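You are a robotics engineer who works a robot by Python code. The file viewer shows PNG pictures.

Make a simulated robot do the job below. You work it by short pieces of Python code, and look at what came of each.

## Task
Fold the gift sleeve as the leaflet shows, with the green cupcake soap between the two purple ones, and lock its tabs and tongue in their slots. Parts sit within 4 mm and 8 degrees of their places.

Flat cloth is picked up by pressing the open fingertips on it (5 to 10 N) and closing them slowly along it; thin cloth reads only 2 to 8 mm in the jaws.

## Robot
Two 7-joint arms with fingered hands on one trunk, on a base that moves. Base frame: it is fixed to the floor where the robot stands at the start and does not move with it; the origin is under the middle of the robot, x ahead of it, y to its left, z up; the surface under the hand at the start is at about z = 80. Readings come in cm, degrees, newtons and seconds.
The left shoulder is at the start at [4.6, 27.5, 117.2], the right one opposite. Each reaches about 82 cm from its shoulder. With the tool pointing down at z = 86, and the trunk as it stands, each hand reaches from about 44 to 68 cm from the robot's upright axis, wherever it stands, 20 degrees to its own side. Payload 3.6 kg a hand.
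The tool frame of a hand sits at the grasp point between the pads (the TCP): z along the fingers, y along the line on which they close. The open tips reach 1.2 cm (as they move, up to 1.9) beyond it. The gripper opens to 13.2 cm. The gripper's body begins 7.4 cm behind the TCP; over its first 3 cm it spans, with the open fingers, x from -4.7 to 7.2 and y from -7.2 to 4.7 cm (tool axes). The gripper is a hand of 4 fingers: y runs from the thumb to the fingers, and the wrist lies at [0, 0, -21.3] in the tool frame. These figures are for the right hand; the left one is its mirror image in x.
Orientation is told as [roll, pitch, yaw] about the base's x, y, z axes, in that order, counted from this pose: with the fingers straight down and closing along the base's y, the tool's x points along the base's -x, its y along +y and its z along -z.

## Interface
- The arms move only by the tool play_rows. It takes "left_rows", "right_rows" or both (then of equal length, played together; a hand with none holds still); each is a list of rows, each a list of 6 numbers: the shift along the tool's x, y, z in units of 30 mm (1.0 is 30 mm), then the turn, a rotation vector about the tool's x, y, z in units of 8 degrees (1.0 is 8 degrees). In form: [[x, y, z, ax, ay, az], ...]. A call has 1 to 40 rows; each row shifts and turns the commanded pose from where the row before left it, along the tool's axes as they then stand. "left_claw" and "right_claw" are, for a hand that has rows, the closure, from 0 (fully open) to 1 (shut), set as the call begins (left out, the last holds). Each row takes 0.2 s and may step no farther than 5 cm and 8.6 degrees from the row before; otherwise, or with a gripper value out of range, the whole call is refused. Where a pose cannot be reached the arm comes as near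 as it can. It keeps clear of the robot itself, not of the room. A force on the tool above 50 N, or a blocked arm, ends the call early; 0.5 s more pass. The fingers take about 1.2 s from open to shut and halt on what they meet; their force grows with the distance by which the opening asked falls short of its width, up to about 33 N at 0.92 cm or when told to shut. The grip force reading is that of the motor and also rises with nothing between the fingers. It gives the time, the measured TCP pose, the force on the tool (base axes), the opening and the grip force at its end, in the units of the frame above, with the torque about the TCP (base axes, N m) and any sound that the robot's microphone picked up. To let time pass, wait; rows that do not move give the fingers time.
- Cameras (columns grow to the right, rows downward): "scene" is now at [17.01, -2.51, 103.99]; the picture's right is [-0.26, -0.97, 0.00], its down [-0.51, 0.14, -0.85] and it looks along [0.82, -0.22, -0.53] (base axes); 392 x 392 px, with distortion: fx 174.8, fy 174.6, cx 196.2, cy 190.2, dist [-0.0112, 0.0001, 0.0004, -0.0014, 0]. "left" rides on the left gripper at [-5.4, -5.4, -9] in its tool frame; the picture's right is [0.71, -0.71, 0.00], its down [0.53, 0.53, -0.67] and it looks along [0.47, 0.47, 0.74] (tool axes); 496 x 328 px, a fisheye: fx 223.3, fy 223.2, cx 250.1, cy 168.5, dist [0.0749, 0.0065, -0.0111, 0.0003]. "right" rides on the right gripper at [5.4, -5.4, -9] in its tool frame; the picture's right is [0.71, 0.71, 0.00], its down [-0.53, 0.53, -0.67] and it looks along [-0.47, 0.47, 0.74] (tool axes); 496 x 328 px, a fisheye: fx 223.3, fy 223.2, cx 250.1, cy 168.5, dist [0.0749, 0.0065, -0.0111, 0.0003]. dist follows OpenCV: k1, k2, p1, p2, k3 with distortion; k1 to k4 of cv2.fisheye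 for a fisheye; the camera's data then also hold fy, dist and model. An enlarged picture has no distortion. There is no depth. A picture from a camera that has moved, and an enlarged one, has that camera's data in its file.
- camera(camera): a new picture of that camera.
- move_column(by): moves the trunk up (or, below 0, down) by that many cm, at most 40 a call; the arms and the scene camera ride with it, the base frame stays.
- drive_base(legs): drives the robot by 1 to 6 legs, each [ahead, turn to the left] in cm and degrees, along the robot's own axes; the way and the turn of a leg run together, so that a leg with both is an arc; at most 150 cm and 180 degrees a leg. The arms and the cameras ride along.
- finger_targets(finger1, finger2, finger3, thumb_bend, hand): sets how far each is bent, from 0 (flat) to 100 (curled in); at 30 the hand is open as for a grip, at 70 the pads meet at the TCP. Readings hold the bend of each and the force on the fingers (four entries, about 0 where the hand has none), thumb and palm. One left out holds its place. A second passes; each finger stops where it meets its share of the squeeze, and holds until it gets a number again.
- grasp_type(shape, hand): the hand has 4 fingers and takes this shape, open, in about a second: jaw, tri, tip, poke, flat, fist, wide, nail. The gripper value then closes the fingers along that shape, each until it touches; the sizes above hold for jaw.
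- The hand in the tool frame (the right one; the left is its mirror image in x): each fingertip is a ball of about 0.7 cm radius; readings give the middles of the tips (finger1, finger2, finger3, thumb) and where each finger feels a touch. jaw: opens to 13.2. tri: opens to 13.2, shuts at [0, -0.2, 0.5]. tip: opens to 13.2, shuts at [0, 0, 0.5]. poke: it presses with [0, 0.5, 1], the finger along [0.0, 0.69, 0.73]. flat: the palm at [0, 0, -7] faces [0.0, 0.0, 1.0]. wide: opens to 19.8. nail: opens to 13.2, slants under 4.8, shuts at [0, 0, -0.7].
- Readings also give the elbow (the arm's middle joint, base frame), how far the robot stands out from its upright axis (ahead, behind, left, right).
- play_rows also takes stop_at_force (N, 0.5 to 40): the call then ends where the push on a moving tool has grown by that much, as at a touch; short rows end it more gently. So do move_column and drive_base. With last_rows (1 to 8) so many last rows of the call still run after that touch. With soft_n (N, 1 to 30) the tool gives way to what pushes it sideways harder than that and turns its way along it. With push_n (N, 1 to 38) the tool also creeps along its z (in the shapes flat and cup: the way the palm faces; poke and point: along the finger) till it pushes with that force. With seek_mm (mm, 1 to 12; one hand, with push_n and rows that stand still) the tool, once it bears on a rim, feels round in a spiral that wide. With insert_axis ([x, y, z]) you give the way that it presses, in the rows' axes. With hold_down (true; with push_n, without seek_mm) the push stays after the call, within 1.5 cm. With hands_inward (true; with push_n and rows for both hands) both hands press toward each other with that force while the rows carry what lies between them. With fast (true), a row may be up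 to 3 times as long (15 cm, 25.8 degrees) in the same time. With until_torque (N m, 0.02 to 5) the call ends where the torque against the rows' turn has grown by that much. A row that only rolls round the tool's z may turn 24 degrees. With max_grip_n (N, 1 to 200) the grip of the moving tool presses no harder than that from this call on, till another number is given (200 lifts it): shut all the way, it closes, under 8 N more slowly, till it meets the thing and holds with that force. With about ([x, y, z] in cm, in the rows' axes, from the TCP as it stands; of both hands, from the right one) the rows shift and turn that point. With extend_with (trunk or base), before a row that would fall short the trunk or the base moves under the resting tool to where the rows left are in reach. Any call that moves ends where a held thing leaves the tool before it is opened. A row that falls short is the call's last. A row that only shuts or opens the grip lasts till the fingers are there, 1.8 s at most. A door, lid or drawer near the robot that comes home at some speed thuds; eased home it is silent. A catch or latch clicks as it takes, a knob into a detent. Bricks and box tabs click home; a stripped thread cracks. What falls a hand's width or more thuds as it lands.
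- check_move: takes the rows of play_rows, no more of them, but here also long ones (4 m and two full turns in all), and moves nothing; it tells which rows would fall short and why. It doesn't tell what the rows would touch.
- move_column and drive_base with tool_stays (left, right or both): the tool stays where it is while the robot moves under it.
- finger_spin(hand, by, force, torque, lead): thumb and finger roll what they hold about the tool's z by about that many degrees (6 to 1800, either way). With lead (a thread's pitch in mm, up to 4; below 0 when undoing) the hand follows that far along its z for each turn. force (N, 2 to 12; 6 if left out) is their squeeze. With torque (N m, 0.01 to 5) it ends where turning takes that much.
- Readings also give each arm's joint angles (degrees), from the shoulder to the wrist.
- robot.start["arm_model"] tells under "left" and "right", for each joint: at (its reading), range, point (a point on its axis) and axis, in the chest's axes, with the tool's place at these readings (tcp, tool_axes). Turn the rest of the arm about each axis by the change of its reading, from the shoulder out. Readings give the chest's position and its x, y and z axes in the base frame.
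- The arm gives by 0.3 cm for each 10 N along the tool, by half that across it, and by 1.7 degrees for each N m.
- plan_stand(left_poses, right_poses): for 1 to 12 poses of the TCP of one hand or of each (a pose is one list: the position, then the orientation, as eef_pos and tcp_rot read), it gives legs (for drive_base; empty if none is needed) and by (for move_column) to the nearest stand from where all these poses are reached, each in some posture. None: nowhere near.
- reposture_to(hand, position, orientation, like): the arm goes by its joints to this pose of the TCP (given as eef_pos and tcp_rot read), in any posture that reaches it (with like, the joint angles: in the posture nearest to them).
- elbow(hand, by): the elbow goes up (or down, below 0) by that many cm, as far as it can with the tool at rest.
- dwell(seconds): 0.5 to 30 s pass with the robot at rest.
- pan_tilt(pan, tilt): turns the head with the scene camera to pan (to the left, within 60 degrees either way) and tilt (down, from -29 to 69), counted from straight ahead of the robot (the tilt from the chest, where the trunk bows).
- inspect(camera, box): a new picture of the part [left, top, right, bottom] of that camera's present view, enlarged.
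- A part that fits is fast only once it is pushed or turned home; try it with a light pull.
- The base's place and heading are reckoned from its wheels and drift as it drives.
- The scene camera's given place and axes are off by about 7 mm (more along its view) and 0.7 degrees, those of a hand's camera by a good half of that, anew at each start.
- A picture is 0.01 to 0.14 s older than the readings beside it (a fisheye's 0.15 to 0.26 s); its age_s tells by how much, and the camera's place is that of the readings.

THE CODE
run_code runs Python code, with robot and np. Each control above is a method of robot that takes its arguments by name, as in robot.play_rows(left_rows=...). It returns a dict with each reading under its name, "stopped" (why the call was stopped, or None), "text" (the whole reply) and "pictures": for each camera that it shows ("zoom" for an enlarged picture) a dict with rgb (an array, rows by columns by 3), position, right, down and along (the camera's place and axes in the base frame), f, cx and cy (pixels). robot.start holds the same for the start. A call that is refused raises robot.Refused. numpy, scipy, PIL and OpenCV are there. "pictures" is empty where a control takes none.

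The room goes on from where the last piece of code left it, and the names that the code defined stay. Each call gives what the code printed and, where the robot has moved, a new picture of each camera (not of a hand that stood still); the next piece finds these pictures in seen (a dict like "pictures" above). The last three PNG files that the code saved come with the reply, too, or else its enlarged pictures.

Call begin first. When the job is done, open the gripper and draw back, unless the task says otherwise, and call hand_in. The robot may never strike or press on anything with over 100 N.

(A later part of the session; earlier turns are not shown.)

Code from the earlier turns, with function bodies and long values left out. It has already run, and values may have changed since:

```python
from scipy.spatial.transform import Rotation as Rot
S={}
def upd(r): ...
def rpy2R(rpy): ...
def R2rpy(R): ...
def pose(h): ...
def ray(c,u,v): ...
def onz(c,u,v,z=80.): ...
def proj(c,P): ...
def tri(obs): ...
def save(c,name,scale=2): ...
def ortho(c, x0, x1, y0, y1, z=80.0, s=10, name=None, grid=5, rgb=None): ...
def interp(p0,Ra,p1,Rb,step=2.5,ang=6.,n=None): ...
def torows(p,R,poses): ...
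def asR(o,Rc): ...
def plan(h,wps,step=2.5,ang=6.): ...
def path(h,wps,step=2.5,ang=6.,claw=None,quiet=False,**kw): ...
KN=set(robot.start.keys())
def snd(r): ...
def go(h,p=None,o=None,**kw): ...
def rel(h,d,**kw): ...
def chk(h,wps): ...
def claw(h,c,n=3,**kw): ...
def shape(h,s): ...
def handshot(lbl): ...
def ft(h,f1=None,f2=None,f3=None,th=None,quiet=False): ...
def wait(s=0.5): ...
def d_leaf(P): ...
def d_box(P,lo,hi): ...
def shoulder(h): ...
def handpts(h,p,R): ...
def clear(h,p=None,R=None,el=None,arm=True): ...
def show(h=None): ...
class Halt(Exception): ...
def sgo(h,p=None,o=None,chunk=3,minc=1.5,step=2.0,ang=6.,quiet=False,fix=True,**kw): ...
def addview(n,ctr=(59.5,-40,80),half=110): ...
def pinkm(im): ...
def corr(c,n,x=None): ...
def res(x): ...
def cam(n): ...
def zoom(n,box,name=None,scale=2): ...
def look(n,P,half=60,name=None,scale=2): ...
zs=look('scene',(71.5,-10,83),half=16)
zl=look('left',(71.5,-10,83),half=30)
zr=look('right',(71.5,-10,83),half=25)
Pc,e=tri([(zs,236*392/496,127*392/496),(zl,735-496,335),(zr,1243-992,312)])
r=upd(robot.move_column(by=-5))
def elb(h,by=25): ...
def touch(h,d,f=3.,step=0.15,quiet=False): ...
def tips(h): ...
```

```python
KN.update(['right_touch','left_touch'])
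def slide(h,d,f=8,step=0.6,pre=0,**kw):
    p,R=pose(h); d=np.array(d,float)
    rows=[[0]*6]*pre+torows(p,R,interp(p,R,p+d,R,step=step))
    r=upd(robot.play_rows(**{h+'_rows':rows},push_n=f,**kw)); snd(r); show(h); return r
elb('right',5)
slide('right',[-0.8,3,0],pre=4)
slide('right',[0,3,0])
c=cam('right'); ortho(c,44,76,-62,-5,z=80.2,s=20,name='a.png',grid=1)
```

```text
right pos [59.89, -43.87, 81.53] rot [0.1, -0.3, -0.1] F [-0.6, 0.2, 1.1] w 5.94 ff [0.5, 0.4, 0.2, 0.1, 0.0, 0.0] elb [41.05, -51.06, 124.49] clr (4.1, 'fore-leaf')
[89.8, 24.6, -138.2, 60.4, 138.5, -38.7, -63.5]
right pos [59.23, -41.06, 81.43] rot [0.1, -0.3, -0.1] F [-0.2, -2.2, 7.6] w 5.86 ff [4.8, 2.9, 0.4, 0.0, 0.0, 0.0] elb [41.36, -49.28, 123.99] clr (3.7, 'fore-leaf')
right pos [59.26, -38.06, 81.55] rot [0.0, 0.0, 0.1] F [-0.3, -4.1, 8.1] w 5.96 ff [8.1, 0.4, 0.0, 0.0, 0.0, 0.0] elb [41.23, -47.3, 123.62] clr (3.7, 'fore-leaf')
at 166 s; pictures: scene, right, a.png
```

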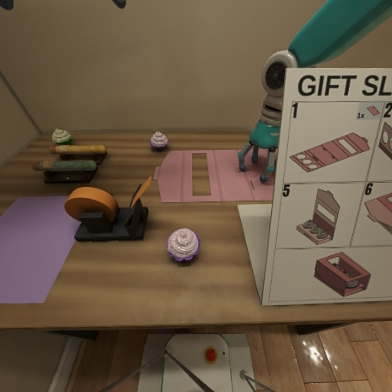

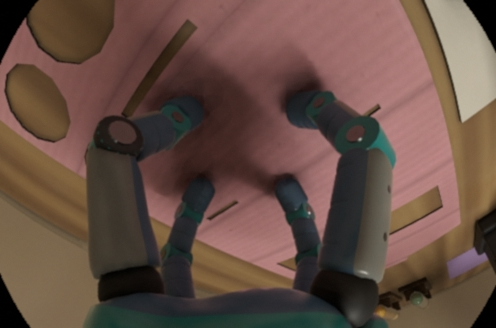

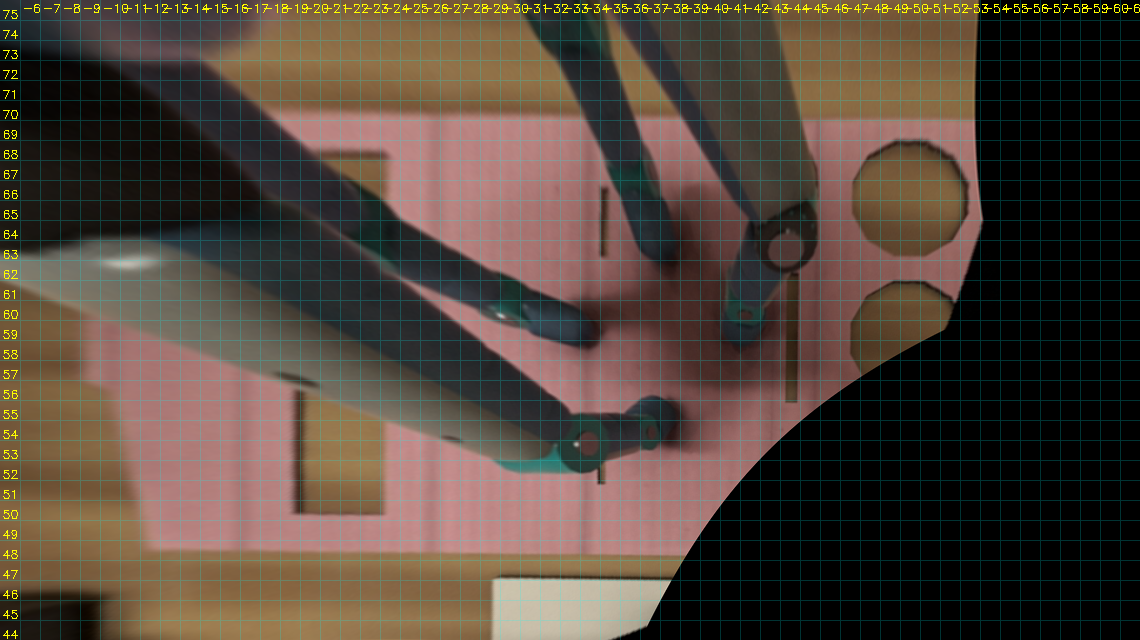

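```python
def pslide(h,d,o=None,f=8,step=0.6,ang=0.7,pre=0,**kw):
    p,R=pose(h); d=np.array(d,float)
    rows=[[0]*6]*pre+torows(p,R,interp(p,R,p+d,asR(o,R),step=step,ang=ang))
    r=upd(robot.play_rows(**{h+'_rows':rows},push_n=f,**kw)); snd(r); show(h); return r
pslide('right',[0,0,0],[0,1.0,0],ang=0.3)
pslide('right',[0,0,0],[0,1.0,0],ang=0.3,pre=2)
print(S['right_fingertips'])
```

```text
right pos [59.13, -37.85, 81.47] rot [-0.1, 0.6, -0.2] F [-0.1, -1.4, 6.9] w 5.91 ff [3.3, 0.0, 3.8, 0.1, 0.0, 0.0] elb [41.17, -47.28, 123.47] clr (3.6, 'fore-leaf')
right pos [59.27, -37.88, 81.48] rot [0.0, 0.3, -0.2] F [0.3, -2.0, 7.5] w 5.86 ff [0.0, 0.9, 6.9, 0.0, 0.0, 0.1] elb [41.11, -47.67, 123.11] clr (3.4, 'fore-leaf')
[[3.47, 0.0, 0.54], [0.03, 3.78, 0.61], [-3.51, -0.09, 0.53], [-0.01, -3.66, 0.51]]
at 168 s; pictures: scene
```

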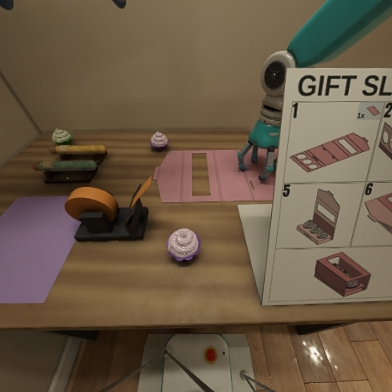

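```python
def prel(h,d=(0,0,0),rv=(0,0,0),f=8,n=None,pre=0,post=0,step=0.6,**kw):
    p,R=pose(h); d=np.array(d,float); Rb=Rot.from_rotvec(np.radians(rv)).as_matrix()@R
    rows=[[0]*6]*pre+torows(p,R,interp(p,R,p+d,Rb,step=step,ang=0.7,n=n))+[[0]*6]*post
    if f: kw['push_n']=f
    r=upd(robot.play_rows(**{h+'_rows':rows},**kw)); snd(r); show(h); return r
prel('right',rv=(0,-0.4,0),f=11,post=3)
prel('right',d=(-0.1,2,0),rv=(0,0,2.2),f=11)
c=cam('right'); ortho(c,44,76,-62,-5,z=80.2,s=20,name='a.png',grid=2)
z=look('scene',(60,-18,80),half=60); ortho(z,44,76,-62,-5,z=80.2,s=20,name='b.png',grid=2)
```

```text
right pos [59.26, -37.87, 81.46] rot [-0.1, 0.2, -0.2] F [-0.4, -1.7, 9.9] w 5.93 ff [2.2, 0.4, 7.4, 0.0, 0.5, 0.0] elb [41.11, -47.67, 123.11] clr (3.4, 'fore-leaf')
right pos [59.25, -36.0, 81.49] rot [0.3, -0.2, 1.4] F [-0.2, -2.8, 9.9] w 5.99 ff [1.1, 0.1, 8.0, 0.0, 0.0, 0.0] elb [41.21, -46.25, 122.9] clr (3.3, 'fore-leaf')
at 171 s; pictures: scene, right, a.png, b.png
```

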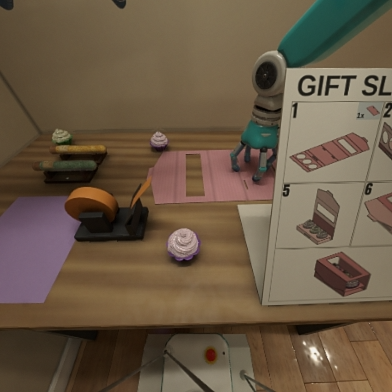

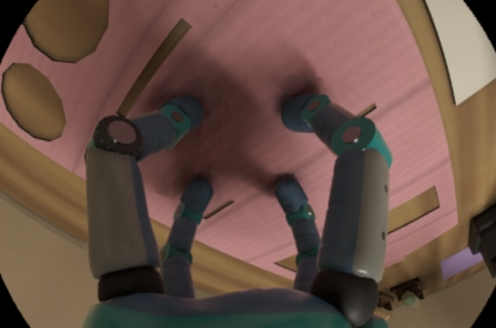

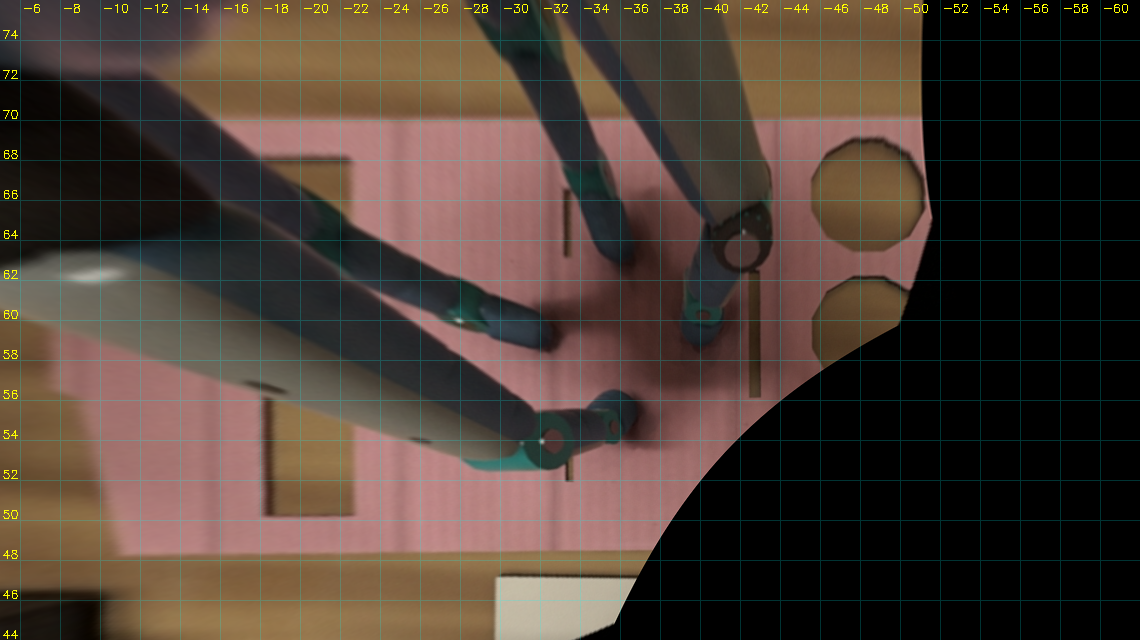

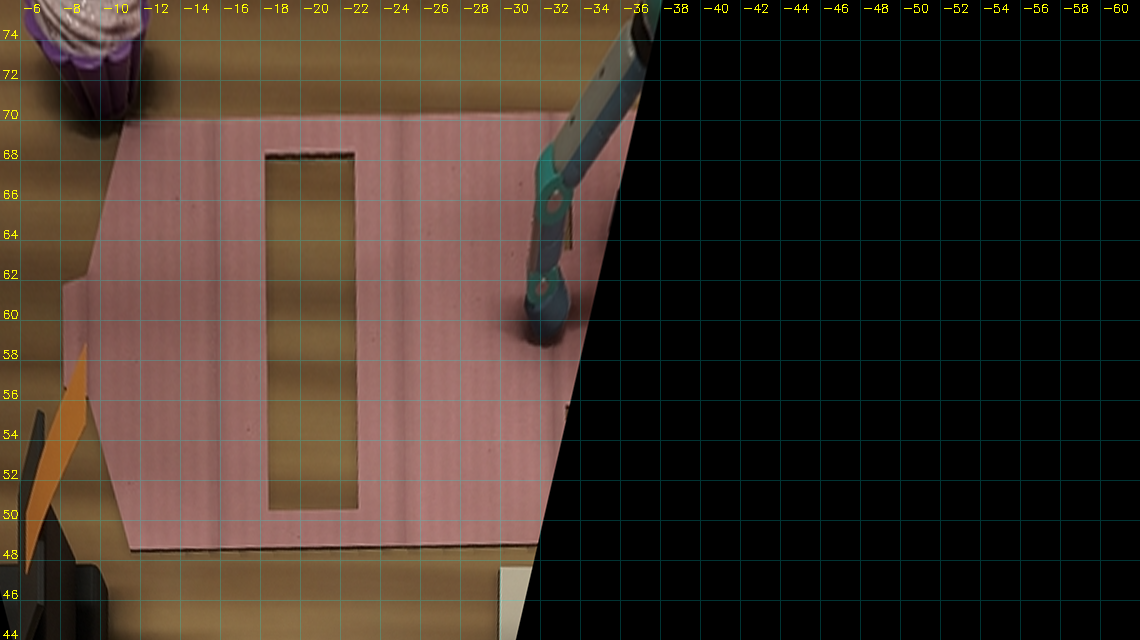

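```python
prel('right',d=(-0.7,0,0),rv=(0,-0.3,1.5),f=9,n=6,post=1)
c=cam('right'); a=ortho(c,44,76,-52,-5,z=80.2,s=20,grid=2)
z=look('scene',(60,-18,80),half=60); b=ortho(z,44,76,-40,0,z=80.2,s=20,grid=2)
save(np.hstack([b,a]),'a.png',1)
```

```text
right pos [58.6, -35.87, 81.42] rot [0.0, 0.0, 3.6] F [2.6, -1.3, 7.7] w 5.87 ff [4.6, 0.1, 3.3, 0.1, 0.3, 0.0] elb [40.92, -46.7, 123.44] clr (3.2, 'fore-leaf')
at 173 s; pictures: scene, right, a.png
```

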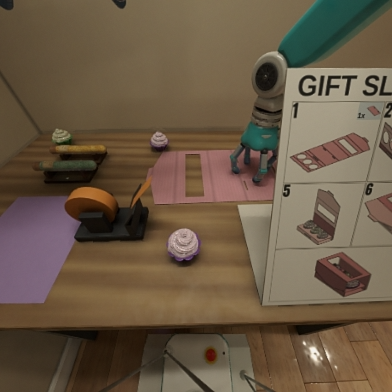

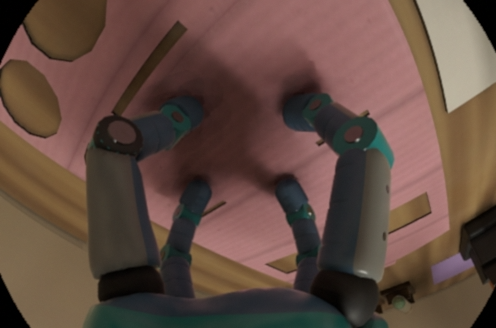

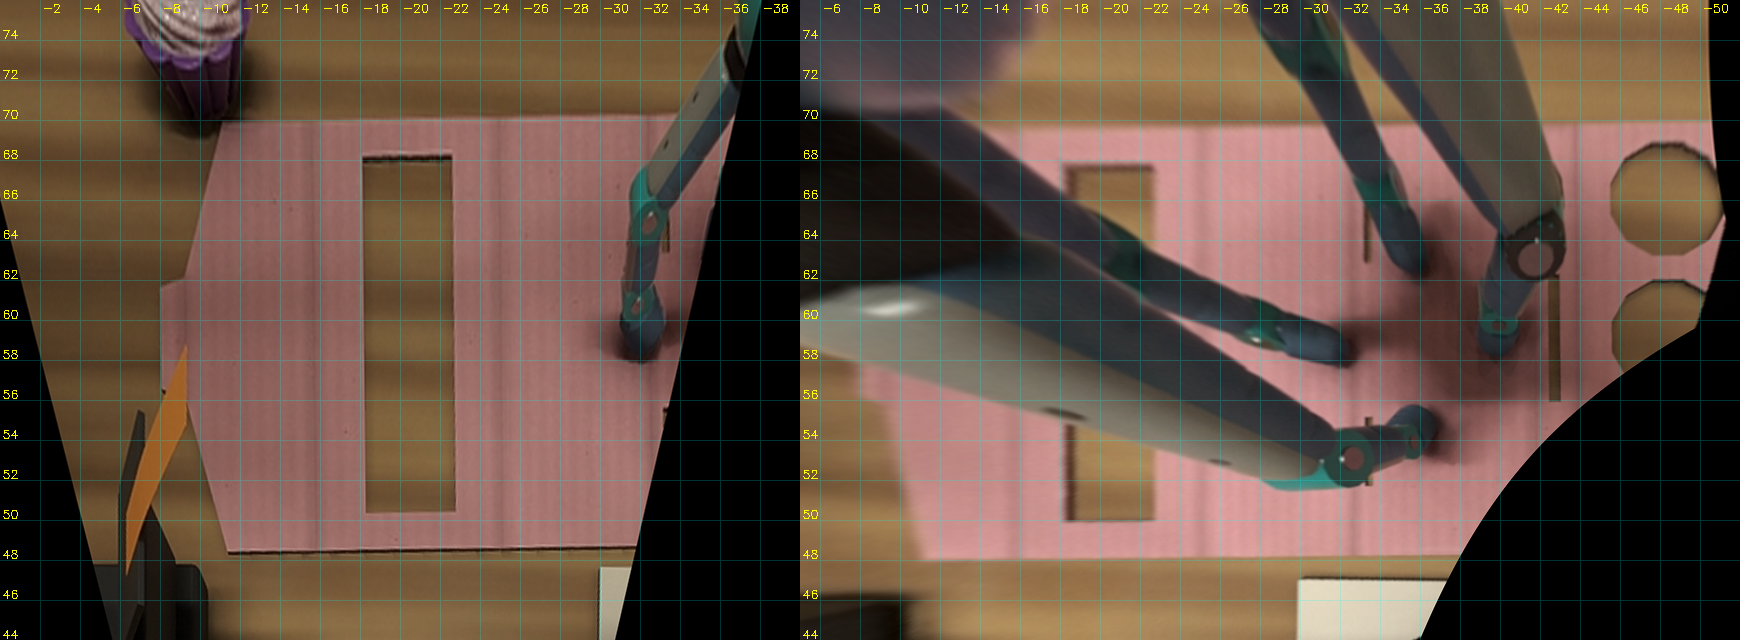

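```python
sgo('right',[59.2,-33,83.5],[0,0,0])
claw('right',0.0,n=5); print(S['right_fingertips'])
touch('right',[0,0,-2.6],f=4); print(tips('right'),S.get('right_touch'))
prel('right',f=8,n=1,post=3); print(S.get('right_touch'))
c0_=cam('right')
prel('right',d=(-0.6,0,0),rv=(0,0,0.5),f=8,n=2,post=1)
c=cam('right'); a=ortho(c,44,76,-52,-5,z=80.2,s=20,grid=2)
z=look('scene',(60,-18,80),half=60); b=ortho(z,44,76,-40,0,z=80.2,s=20,grid=2)
save(np.hstack([b,a]),'a.png',1)
```

```text
right pos [59.2, -32.88, 83.59] rot [0.1, 0.0, 0.0] F [-1.0, -0.1, -0.2] w 5.96 ff [0.1, 0.0, 0.0, 0.0, 0.0, 0.0] elb [41.27, -46.4, 123.56] clr (4.3, 'fore-leaf')
right pos [59.17, -32.9, 83.55] rot [0.1, 0.0, 0.0] F [0.2, 0.8, -0.4] w 13.21 ff [0.1, 0.1, 0.1, 0.0, 0.0, 0.1] elb [41.17, -46.29, 123.54] clr (4.3, 'fore-leaf')
[[7.23, -0.05, 0.62], [-0.05, 7.31, 0.46], [-7.28, 0.01, 0.55], [0.07, -7.29, 0.59]]
  extra: {'stopped in row 18 (right hand)': "the force on the tool changed by as much as was asked; the commanded pose now lies on the row's line, as far along as the tool got"}
right pos [59.09, -32.97, 81.36] rot [0.1, 0.0, 0.0] F [0.0, 0.0, 1.0] w 13.14 ff [0.3, 0.2, 0.3, 0.1, 0.2, 0.1] elb [40.84, -46.35, 121.15] clr (2.4, 'fore-leaf')
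STOPPED stopped in row 18 (right hand): the force on the tool changed by as much as was asked; the commanded pose now lies on the row's line, as far along as the tool got
[[ 51.88 -33.03  80.9 ]
 [ 59.14 -25.71  80.87]
 [ 66.37 -32.96  80.81]
 [ 59.05 -40.21  80.93]] [None, None, [-7.31, -0.06, 1.17], [0.02, -7.28, 1.08]]
right pos [59.26, -32.87, 81.29] rot [0.1, -0.1, 0.0] F [-1.6, -1.1, 8.2] w 13.15 ff [2.0, 2.4, 2.0, 0.1, 1.9, 0.1] elb [41.08, -46.02, 121.11] clr (2.5, 'fore-leaf')
[[7.34, 0.05, 0.99], [0.01, 7.26, 0.95], [-7.34, 0.01, 0.96], [0.04, -7.26, 1.05]]
right pos [58.83, -32.84, 81.35] rot [0.1, -0.1, 0.5] F [1.8, 0.5, 5.9] w 13.12 ff [3.2, 0.5, 0.4, 0.0, 2.0, 0.0] elb [41.02, -46.58, 121.56] clr (2.5, 'fore-leaf')
at 183 s; pictures: scene, right, a.png
```

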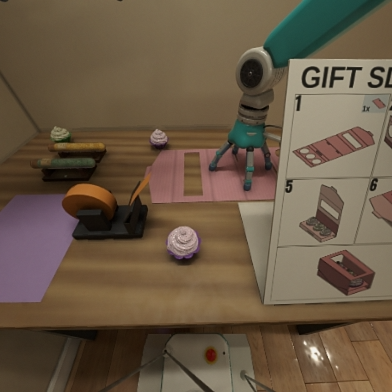

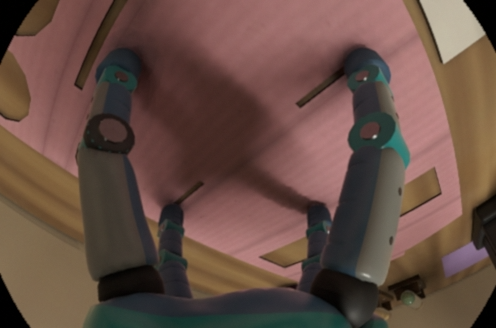

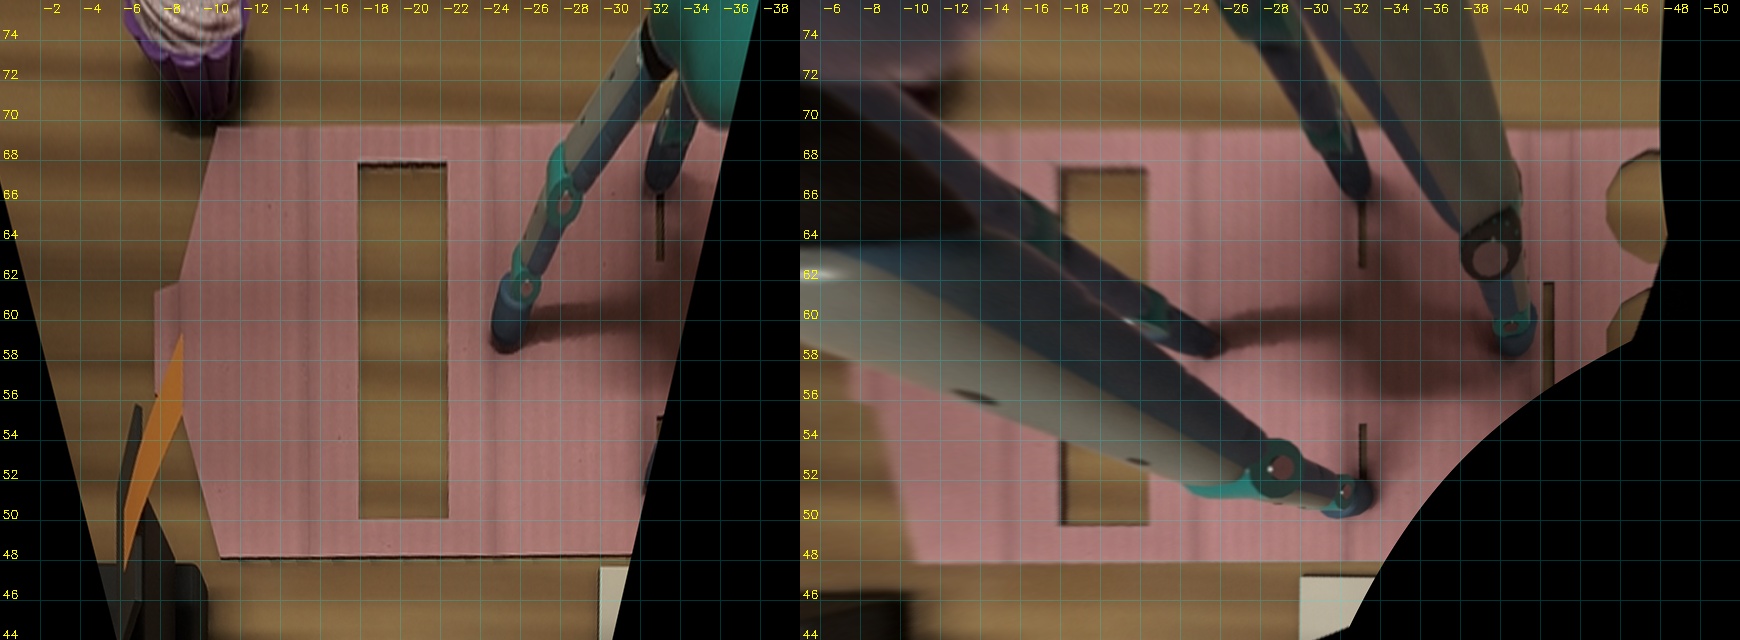

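```python
for k in range(3):
    prel('right',d=(0,2.0,0),rv=(0,0,0.3),f=7,step=0.7)
    if clear('right')[0]<1.8: print('near'); break
c=cam('right'); a=ortho(c,44,76,-48,0,z=80.2,s=20,grid=2)
z=look('scene',(60,-14,80),half=60); b=ortho(z,44,76,-36,6,z=80.2,s=20,grid=2)
save(np.hstack([b,a]),'a.png',1); print(S['chest position'])
```

```text
right pos [58.57, -31.03, 81.28] rot [0.1, -0.1, 0.6] F [0.2, -4.3, 9.2] w 13.17 ff [3.1, 2.3, 1.9, 0.1, 1.8, 0.1] elb [40.85, -45.1, 121.17] clr (2.2, 'fore-leaf')
right pos [58.7, -28.95, 81.23] rot [0.0, -0.3, 1.0] F [-0.8, -1.9, 6.4] w 13.14 ff [1.7, 1.7, 0.6, 0.0, 2.1, 0.0] elb [40.64, -43.69, 120.34] clr (1.8, 'fore-leaf')
right pos [58.62, -26.95, 81.31] rot [0.0, -0.3, 1.1] F [0.0, -2.6, 5.8] w 13.18 ff [2.5, 1.3, 0.9, 0.1, 1.8, 0.0] elb [40.24, -41.92, 119.15] clr (1.2, 'fore-leaf')
near
[6.85, -19.52, 123.0]
at 187 s; pictures: scene, right, a.png
```

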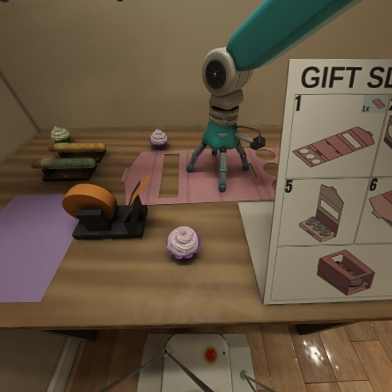

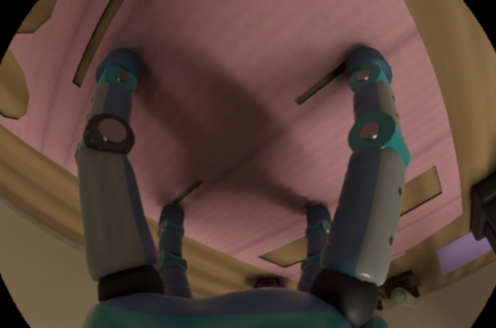

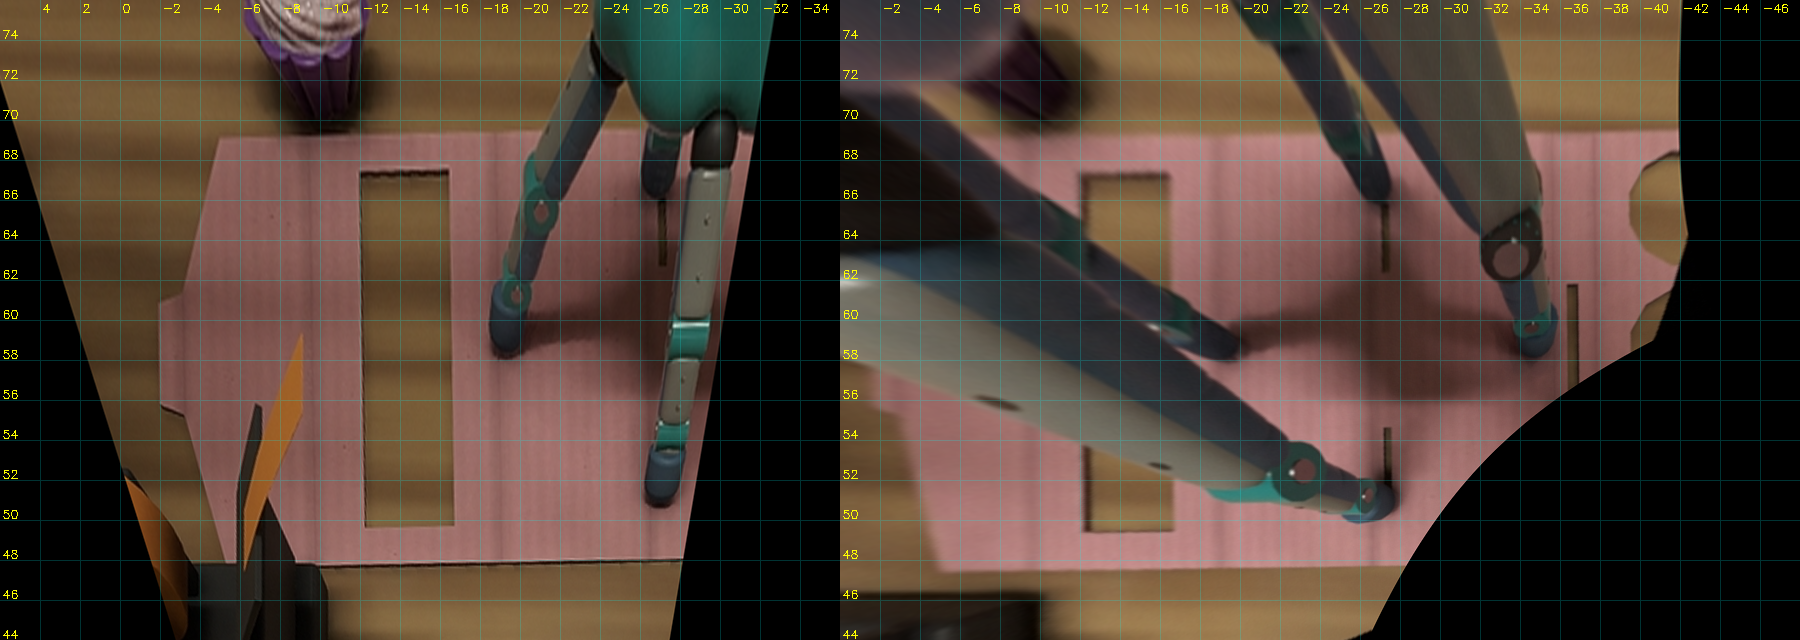

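```python
prel('right',d=(0,0,2.5),f=0,step=1.0)
sgo('right',[60.3,-35.5,83.7],[0,0,0],minc=1.0)
elb('right',8)
touch('right',[0,0,-2.7],f=4); print(tips('right'))
for k in range(3):
    prel('right',d=(0,2.0,0),rv=(0,0,-0.3),f=7,step=0.7,pre=2 if k==0 else 0)
    if clear('right')[0]<1.5: print('near'); break
z=look('scene',(60,-14,80),half=70); b=ortho(z,44,76,-44,10,z=80.2,s=20,grid=2,name='a.png')
look('scene',(46,-33,108),half=70,name='b.png')
```

```text
right pos [58.47, -26.78, 83.37] rot [0.1, -0.3, 1.2] F [-0.7, 0.0, -0.2] w 13.18 ff [0.1, 0.0, 0.0, 0.0, 0.0, 0.0] elb [40.9, -42.92, 121.54] clr (3.1, 'fore-leaf')
right pos [60.38, -35.54, 83.77] rot [0.1, -0.3, 0.1] F [0.2, 0.0, -0.5] w 13.19 ff [0.0, 0.0, 0.0, 0.0, 0.1, 0.0] elb [40.95, -48.6, 122.54] clr (4.2, 'fore-leaf')
right pos [60.17, -35.54, 83.57] rot [-0.3, -0.1, 0.2] F [0.5, 0.2, 0.4] w 13.19 ff [0.0, 0.1, 0.1, 0.0, 0.0, 0.0] elb [40.96, -44.8, 124.87] clr (5.0, 'fore-leaf')
[96.5, 14.2, -142.0, 58.1, 147.8, -41.5, -59.8]
  extra: {'stopped in row 19 (right hand)': "the force on the tool changed by as much as was asked; the commanded pose now lies on the row's line, as far along as the tool got"}
right pos [60.29, -35.42, 81.29] rot [-0.1, -0.1, 0.1] F [0.7, -0.1, 2.8] w 13.18 ff [0.5, 0.9, 0.0, 0.1, 0.1, 0.0] elb [41.32, -47.9, 120.73] clr (2.8, 'fore-leaf')
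STOPPED stopped in row 19 (right hand): the force on the tool changed by as much as was asked; the commanded pose now lies on the row's line, as far along as the tool got
[[ 52.96 -35.46  80.77]
 [ 60.33 -28.12  80.77]
 [ 67.57 -35.4   80.75]
 [ 60.26 -42.66  80.88]]
right pos [60.41, -33.49, 81.19] rot [0.0, -0.1, 0.1] F [0.0, -3.8, 8.5] w 13.19 ff [3.5, 3.4, 1.8, 0.0, 0.0, 0.0] elb [40.95, -46.27, 120.0] clr (2.3, 'fore-leaf')
right pos [60.4, -31.62, 81.21] rot [0.1, -0.4, -0.5] F [0.0, -3.0, 6.9] w 13.12 ff [2.2, 2.5, 2.1, 0.0, 0.0, 0.0] elb [40.73, -44.65, 119.56] clr (2.0, 'fore-leaf')
right pos [60.37, -29.63, 81.23] rot [0.2, -0.1, -0.5] F [-0.3, -3.2, 7.7] w 13.16 ff [2.7, 2.9, 1.3, 0.0, 0.0, 0.0] elb [40.61, -43.47, 118.73] clr (1.5, 'fore-leaf')
at 200 s; pictures: scene, right, a.png, b.png
```

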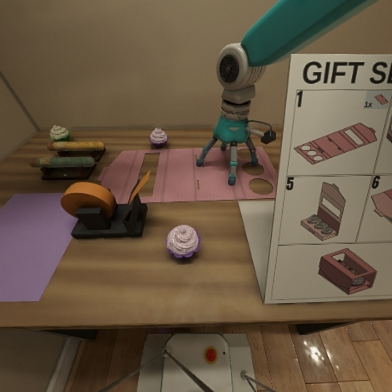

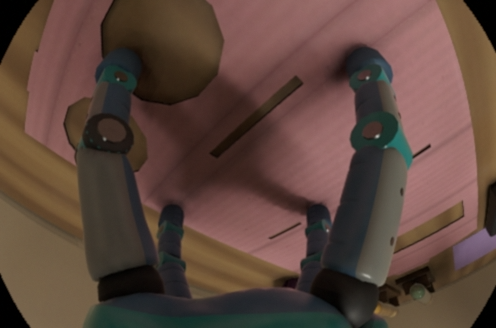

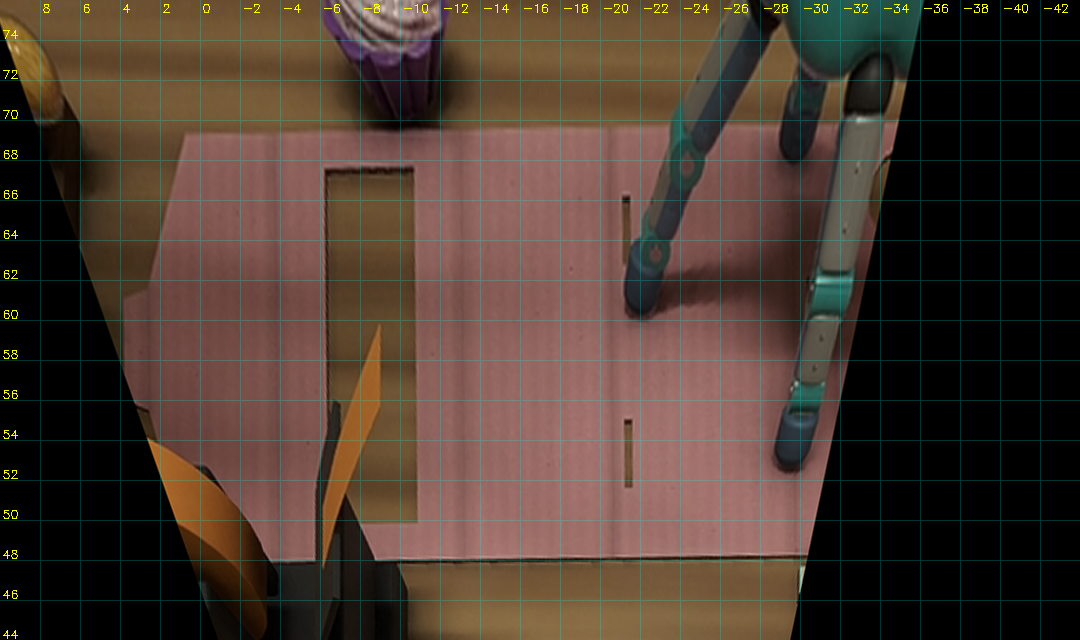

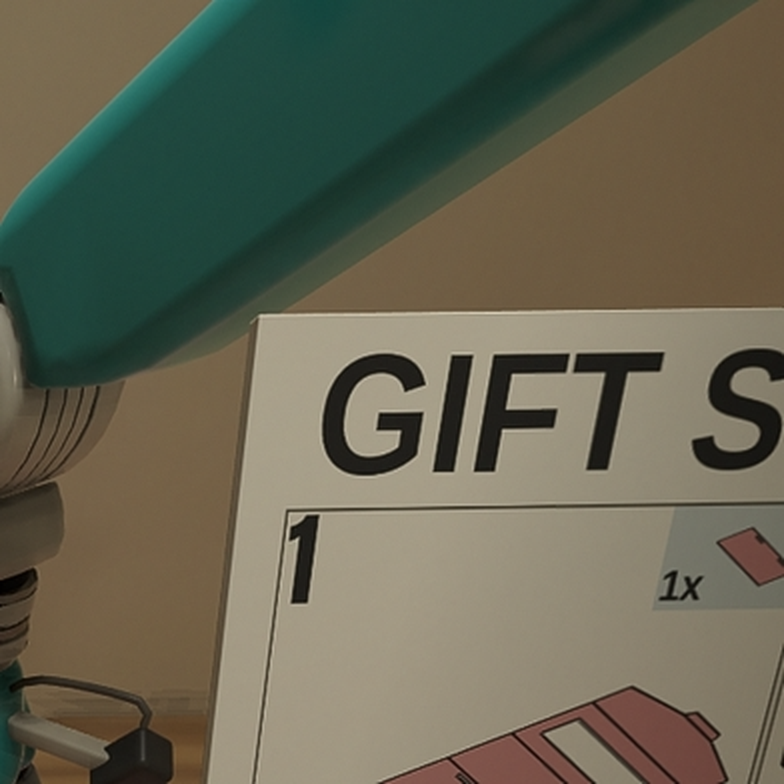

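```python
prel('right',d=(0,0,3),f=0,step=1.0)
sgo('right',[60,-44,92],[0,0,0],minc=1.0)
shape('left','jaw')
sgo('left',[58.9,-16.5,100],[0,0,0])
zr=zoom('right',[110,0,400,260])
ortho(zr,45,73,-45,-15,z=80.2,s=35,name='a.png',grid=1)
```

```text
right pos [60.35, -29.37, 83.99] rot [-0.1, -0.1, -0.4] F [-0.4, 0.8, 0.4] w 13.17 ff [0.1, 0.0, 0.0, 0.0, 0.0, 0.1] elb [40.8, -44.03, 121.01] clr (3.6, 'fore-leaf')
right pos [60.1, -43.91, 92.13] rot [0.0, 0.0, 0.1] F [0.3, -0.4, -0.1] w 13.17 ff [0.0, 0.1, 0.0, 0.1, 0.0, 0.1] elb [39.7, -56.43, 129.81] clr (9.6, 'hand-leaf')
left jaw tips [[-7.45, -0.01, 0.47], [-0.08, 7.11, 0.7], [7.4, -0.08, 0.49], [0.0, -7.38, 0.48]] bend [28.0, 30.0, 28.0, 15.0] w 13.19
left pos [58.92, -16.6, 100.06] rot [0.3, -0.2, -0.2] F [-0.5, -0.9, 0.1] w 13.18 ff [0.0, 0.1, 0.0, 0.0, 0.0, 0.0] elb [42.76, 7.52, 121.45] clr (9.0, 'hand-disp')
at 209 s; pictures: scene, right, left, a.png
```

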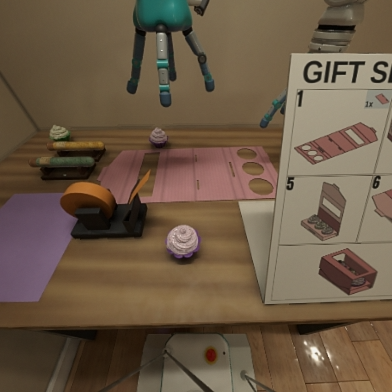

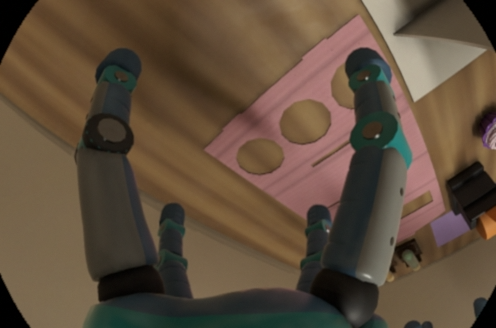

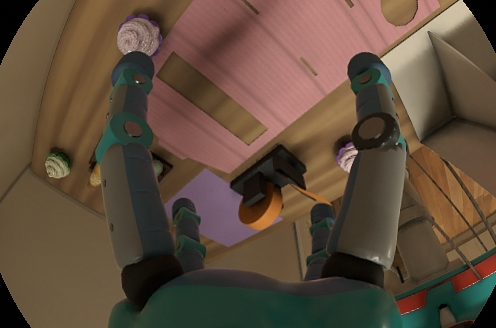

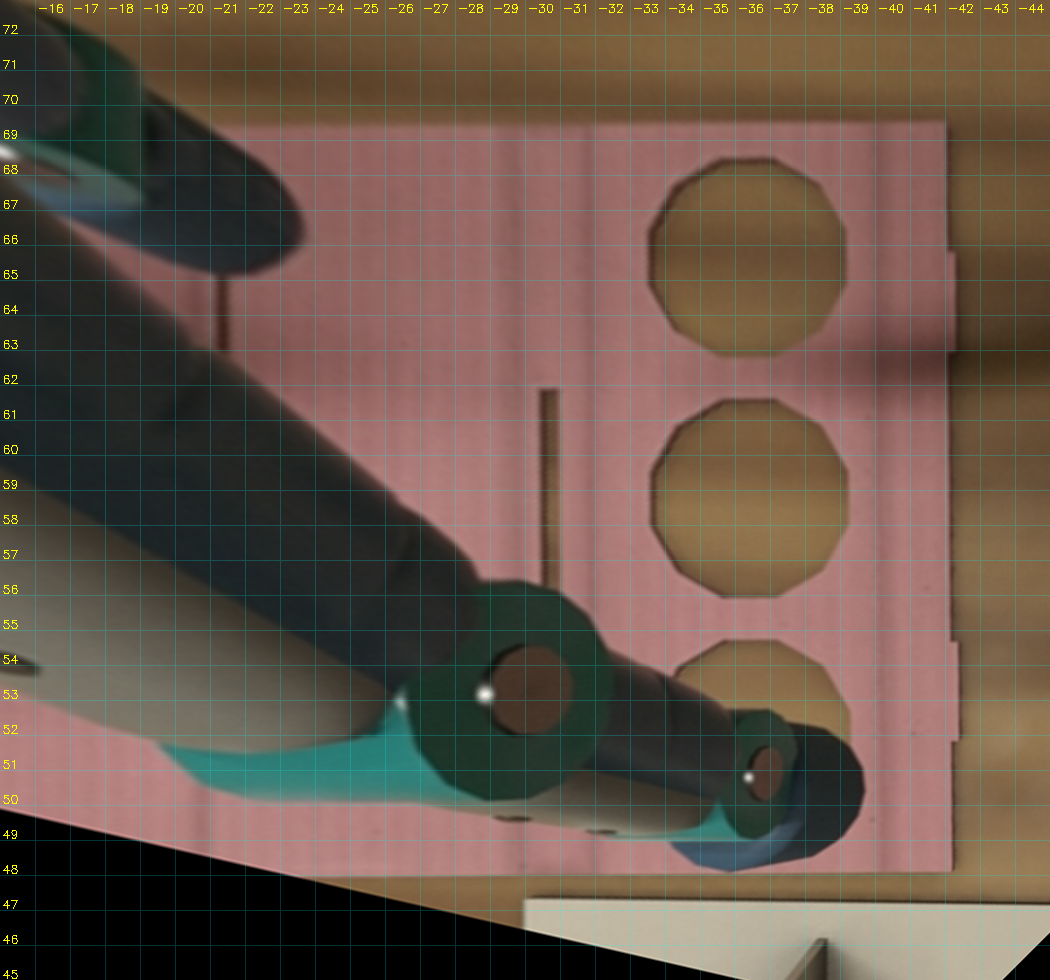

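```python
sgo('left',[58.8,-16.5,83.5],[0,0,0])
touch('left',[0,0,-2.8],f=4); print(tips('left'))
prel('left',f=10,n=1,post=3,hold_down=True)
shape('right','nail')
claw('right',0.67,n=6); wait(1); print(S['right_fingertips'],S['right_bend'],S['left_mean force'])
sgo('right',[58.8,-41,84],[0,0,0],minc=1.0)
elb('right',8)
print(tips('right'))
look('right',tips('right')[3]*0.7+tips('right')[1]*0.3,half=70,name='a.png')
```

```text
left pos [58.94, -16.45, 83.57] rot [0.2, -0.1, 0.3] F [-0.7, -0.4, -0.8] w 13.18 ff [0.0, 0.0, 0.0, 0.0, 0.0, 0.1] elb [40.36, 4.39, 112.94] clr (5.4, 'hand-disp')
  extra: {'stopped in row 17 (left hand)': "the force on the tool changed by as much as was asked; the commanded pose now lies on the row's line, as far along as the tool got"}
left pos [59.0, -16.5, 81.37] rot [0.1, -0.2, 0.3] F [0.2, -0.1, 1.0] w 13.13 ff [0.5, 0.1, 0.6, 0.0, 0.8, 0.1] elb [39.91, 3.26, 112.53] clr (5.5, 'hand-disp')
STOPPED stopped in row 17 (left hand): the force on the tool changed by as much as was asked; the commanded pose now lies on the row's line, as far along as the tool got
[[ 66.26 -16.44  80.91]
 [ 58.9   -9.02  80.96]
 [ 51.7  -16.53  80.91]
 [ 59.09 -23.8   80.88]]
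  extra: {'left_still pressing with': 10}
left pos [58.99, -16.53, 81.2] rot [-0.3, 0.0, 0.3] F [0.4, 2.2, 9.6] w 13.13 ff [2.5, 0.3, 3.0, 0.0, 4.0, 0.0] elb [39.54, 2.96, 112.04] clr (5.5, 'hand-disp')
right nail tips [[9.38, -0.09, -0.8], [0.03, 7.27, 0.47], [-9.38, 0.04, -0.73], [0.04, -7.24, 0.42]] bend [8.0, 29.0, 8.0, 21.0] w 13.18
  extra: {'left_still pressing with': 10}
right pos [60.15, -43.97, 92.0] rot [0.0, -0.1, 0.1] F [0.7, 0.0, -0.6] w 4.21 ff [0.0, 0.1, 0.0, 0.0, 0.1, 0.0] elb [39.7, -56.43, 129.81] clr (8.5, 'hand-leaf')
  extra: {'left_still pressing with': 10}
[[9.38, -0.02, -0.66], [-0.01, 2.75, -0.74], [-9.25, -0.02, -0.58], [0.03, -2.9, -0.69]] [7.0, 61.0, 9.0, 49.0] [-0.08, 1.05, 10.73]
  extra: {'left_still pressing with': 10}
  extra: {'left_still pressing with': 10}
  extra: {'left_still pressing with': 10}
right pos [58.71, -41.31, 83.79] rot [0.0, -0.1, 0.1] F [0.4, 0.4, 0.8] w 4.21 ff [0.0, 0.0, 0.1, 0.1, 0.0, 0.0] elb [40.46, -53.64, 124.52] clr (3.6, 'hand-leaf')
right pos [58.71, -41.28, 83.75] rot [0.0, 0.2, 0.2] F [0.0, -0.2, 0.0] w 4.21 ff [0.0, 0.0, 0.0, 0.0, 0.1, 0.0] elb [41.16, -49.28, 127.15] clr (3.6, 'hand-leaf')
[96.9, 23.4, -141.0, 68.0, 141.3, -37.2, -59.8]
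[[ 49.22 -41.35  84.55]
 [ 58.71 -38.53  84.49]
 [ 67.96 -41.27  84.3 ]
 [ 58.69 -44.18  84.44]]
at 227 s; pictures: scene, right, left, a.png
```

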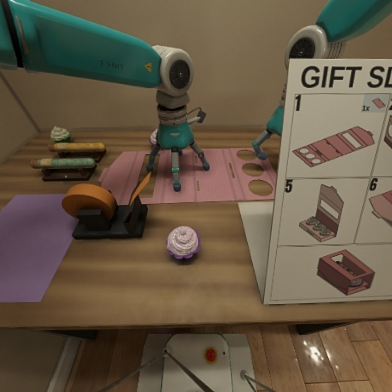

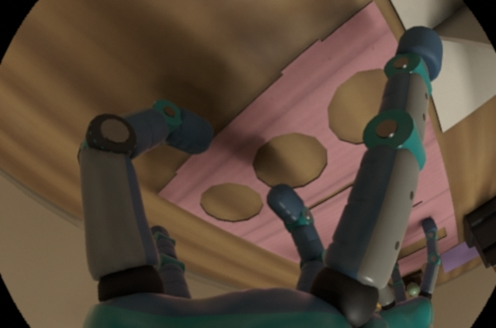

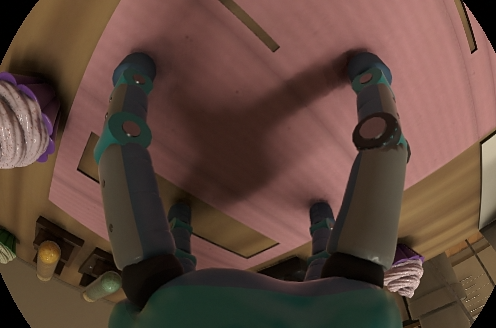

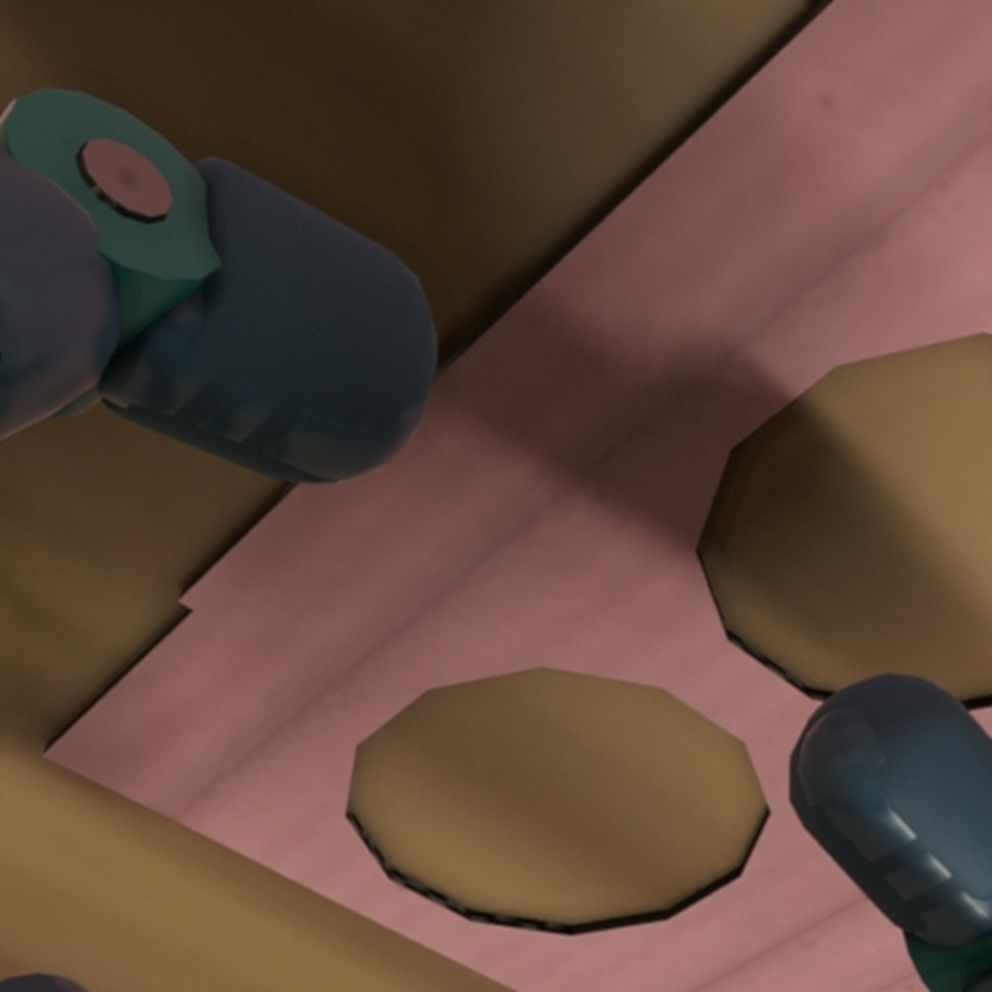

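```python
KN.update(['left_still pressing with','right_still pressing with'])
def snd(r):
    ex={k:v for k,v in r.items() if k not in KN and not k.startswith('stopped in row')}
    if ex: print('  extra:',ex)
ft('right',f1=0,f3=0); wait(1); print(S['right_fingertips'],S['right_bend'],S['right_shape'])
sgo('right',[58.8,-40.7,81.5],[3,0,0],minc=1.0)
touch('right',[0,0,-2.0],f=2.5,step=0.08); print(tips('right'),S.get('right_touch'))
look('right',tips('right')[3]*0.7+tips('right')[1]*0.3,half=70,name='a.png')
```

```text
right tips [[9.79, -0.01, -1.15], [-0.01, 2.75, -0.74], [-9.58, -0.02, -0.96], [0.03, -2.9, -0.69]] bend [0.0, 61.0, 6.0, 49.0] ff [0.0, 0.0, 0.1, 0.0, 0.0, 0.0]
[[9.79, -0.01, -1.15], [-0.01, 2.75, -0.74], [-9.58, -0.02, -0.96], [0.03, -2.9, -0.69]] [0.0, 61.0, 6.0, 49.0] fingers
right pos [58.73, -40.63, 81.42] rot [3.1, -0.3, 0.1] F [-0.1, -0.6, -0.2] w 8.69 ff [0.0, 0.0, 0.0, 0.1, 0.1, 0.0] elb [41.1, -50.6, 124.14] clr (2.5, 'hand-leaf')
right pos [58.7, -40.7, 80.07] rot [2.9, -0.4, -0.1] F [-0.2, -1.2, 1.9] w 8.68 ff [0.1, 0.0, 0.0, 0.0, 1.8, 0.0] elb [40.63, -53.04, 121.43] clr (1.8, 'fore-leaf')
STOPPED stopped in row 20 (right hand): the force on the tool changed by as much as was asked; the commanded pose now lies on the row's line, as far along as the tool got
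[[ 48.9  -40.75  81.15]
 [ 58.71 -37.99  80.95]
 [ 68.27 -40.79  81.09]
 [ 58.7  -43.6   80.64]] [None, None, None, [0.02, -2.91, -0.15]]
at 236 s; pictures: scene, right, a.png
```

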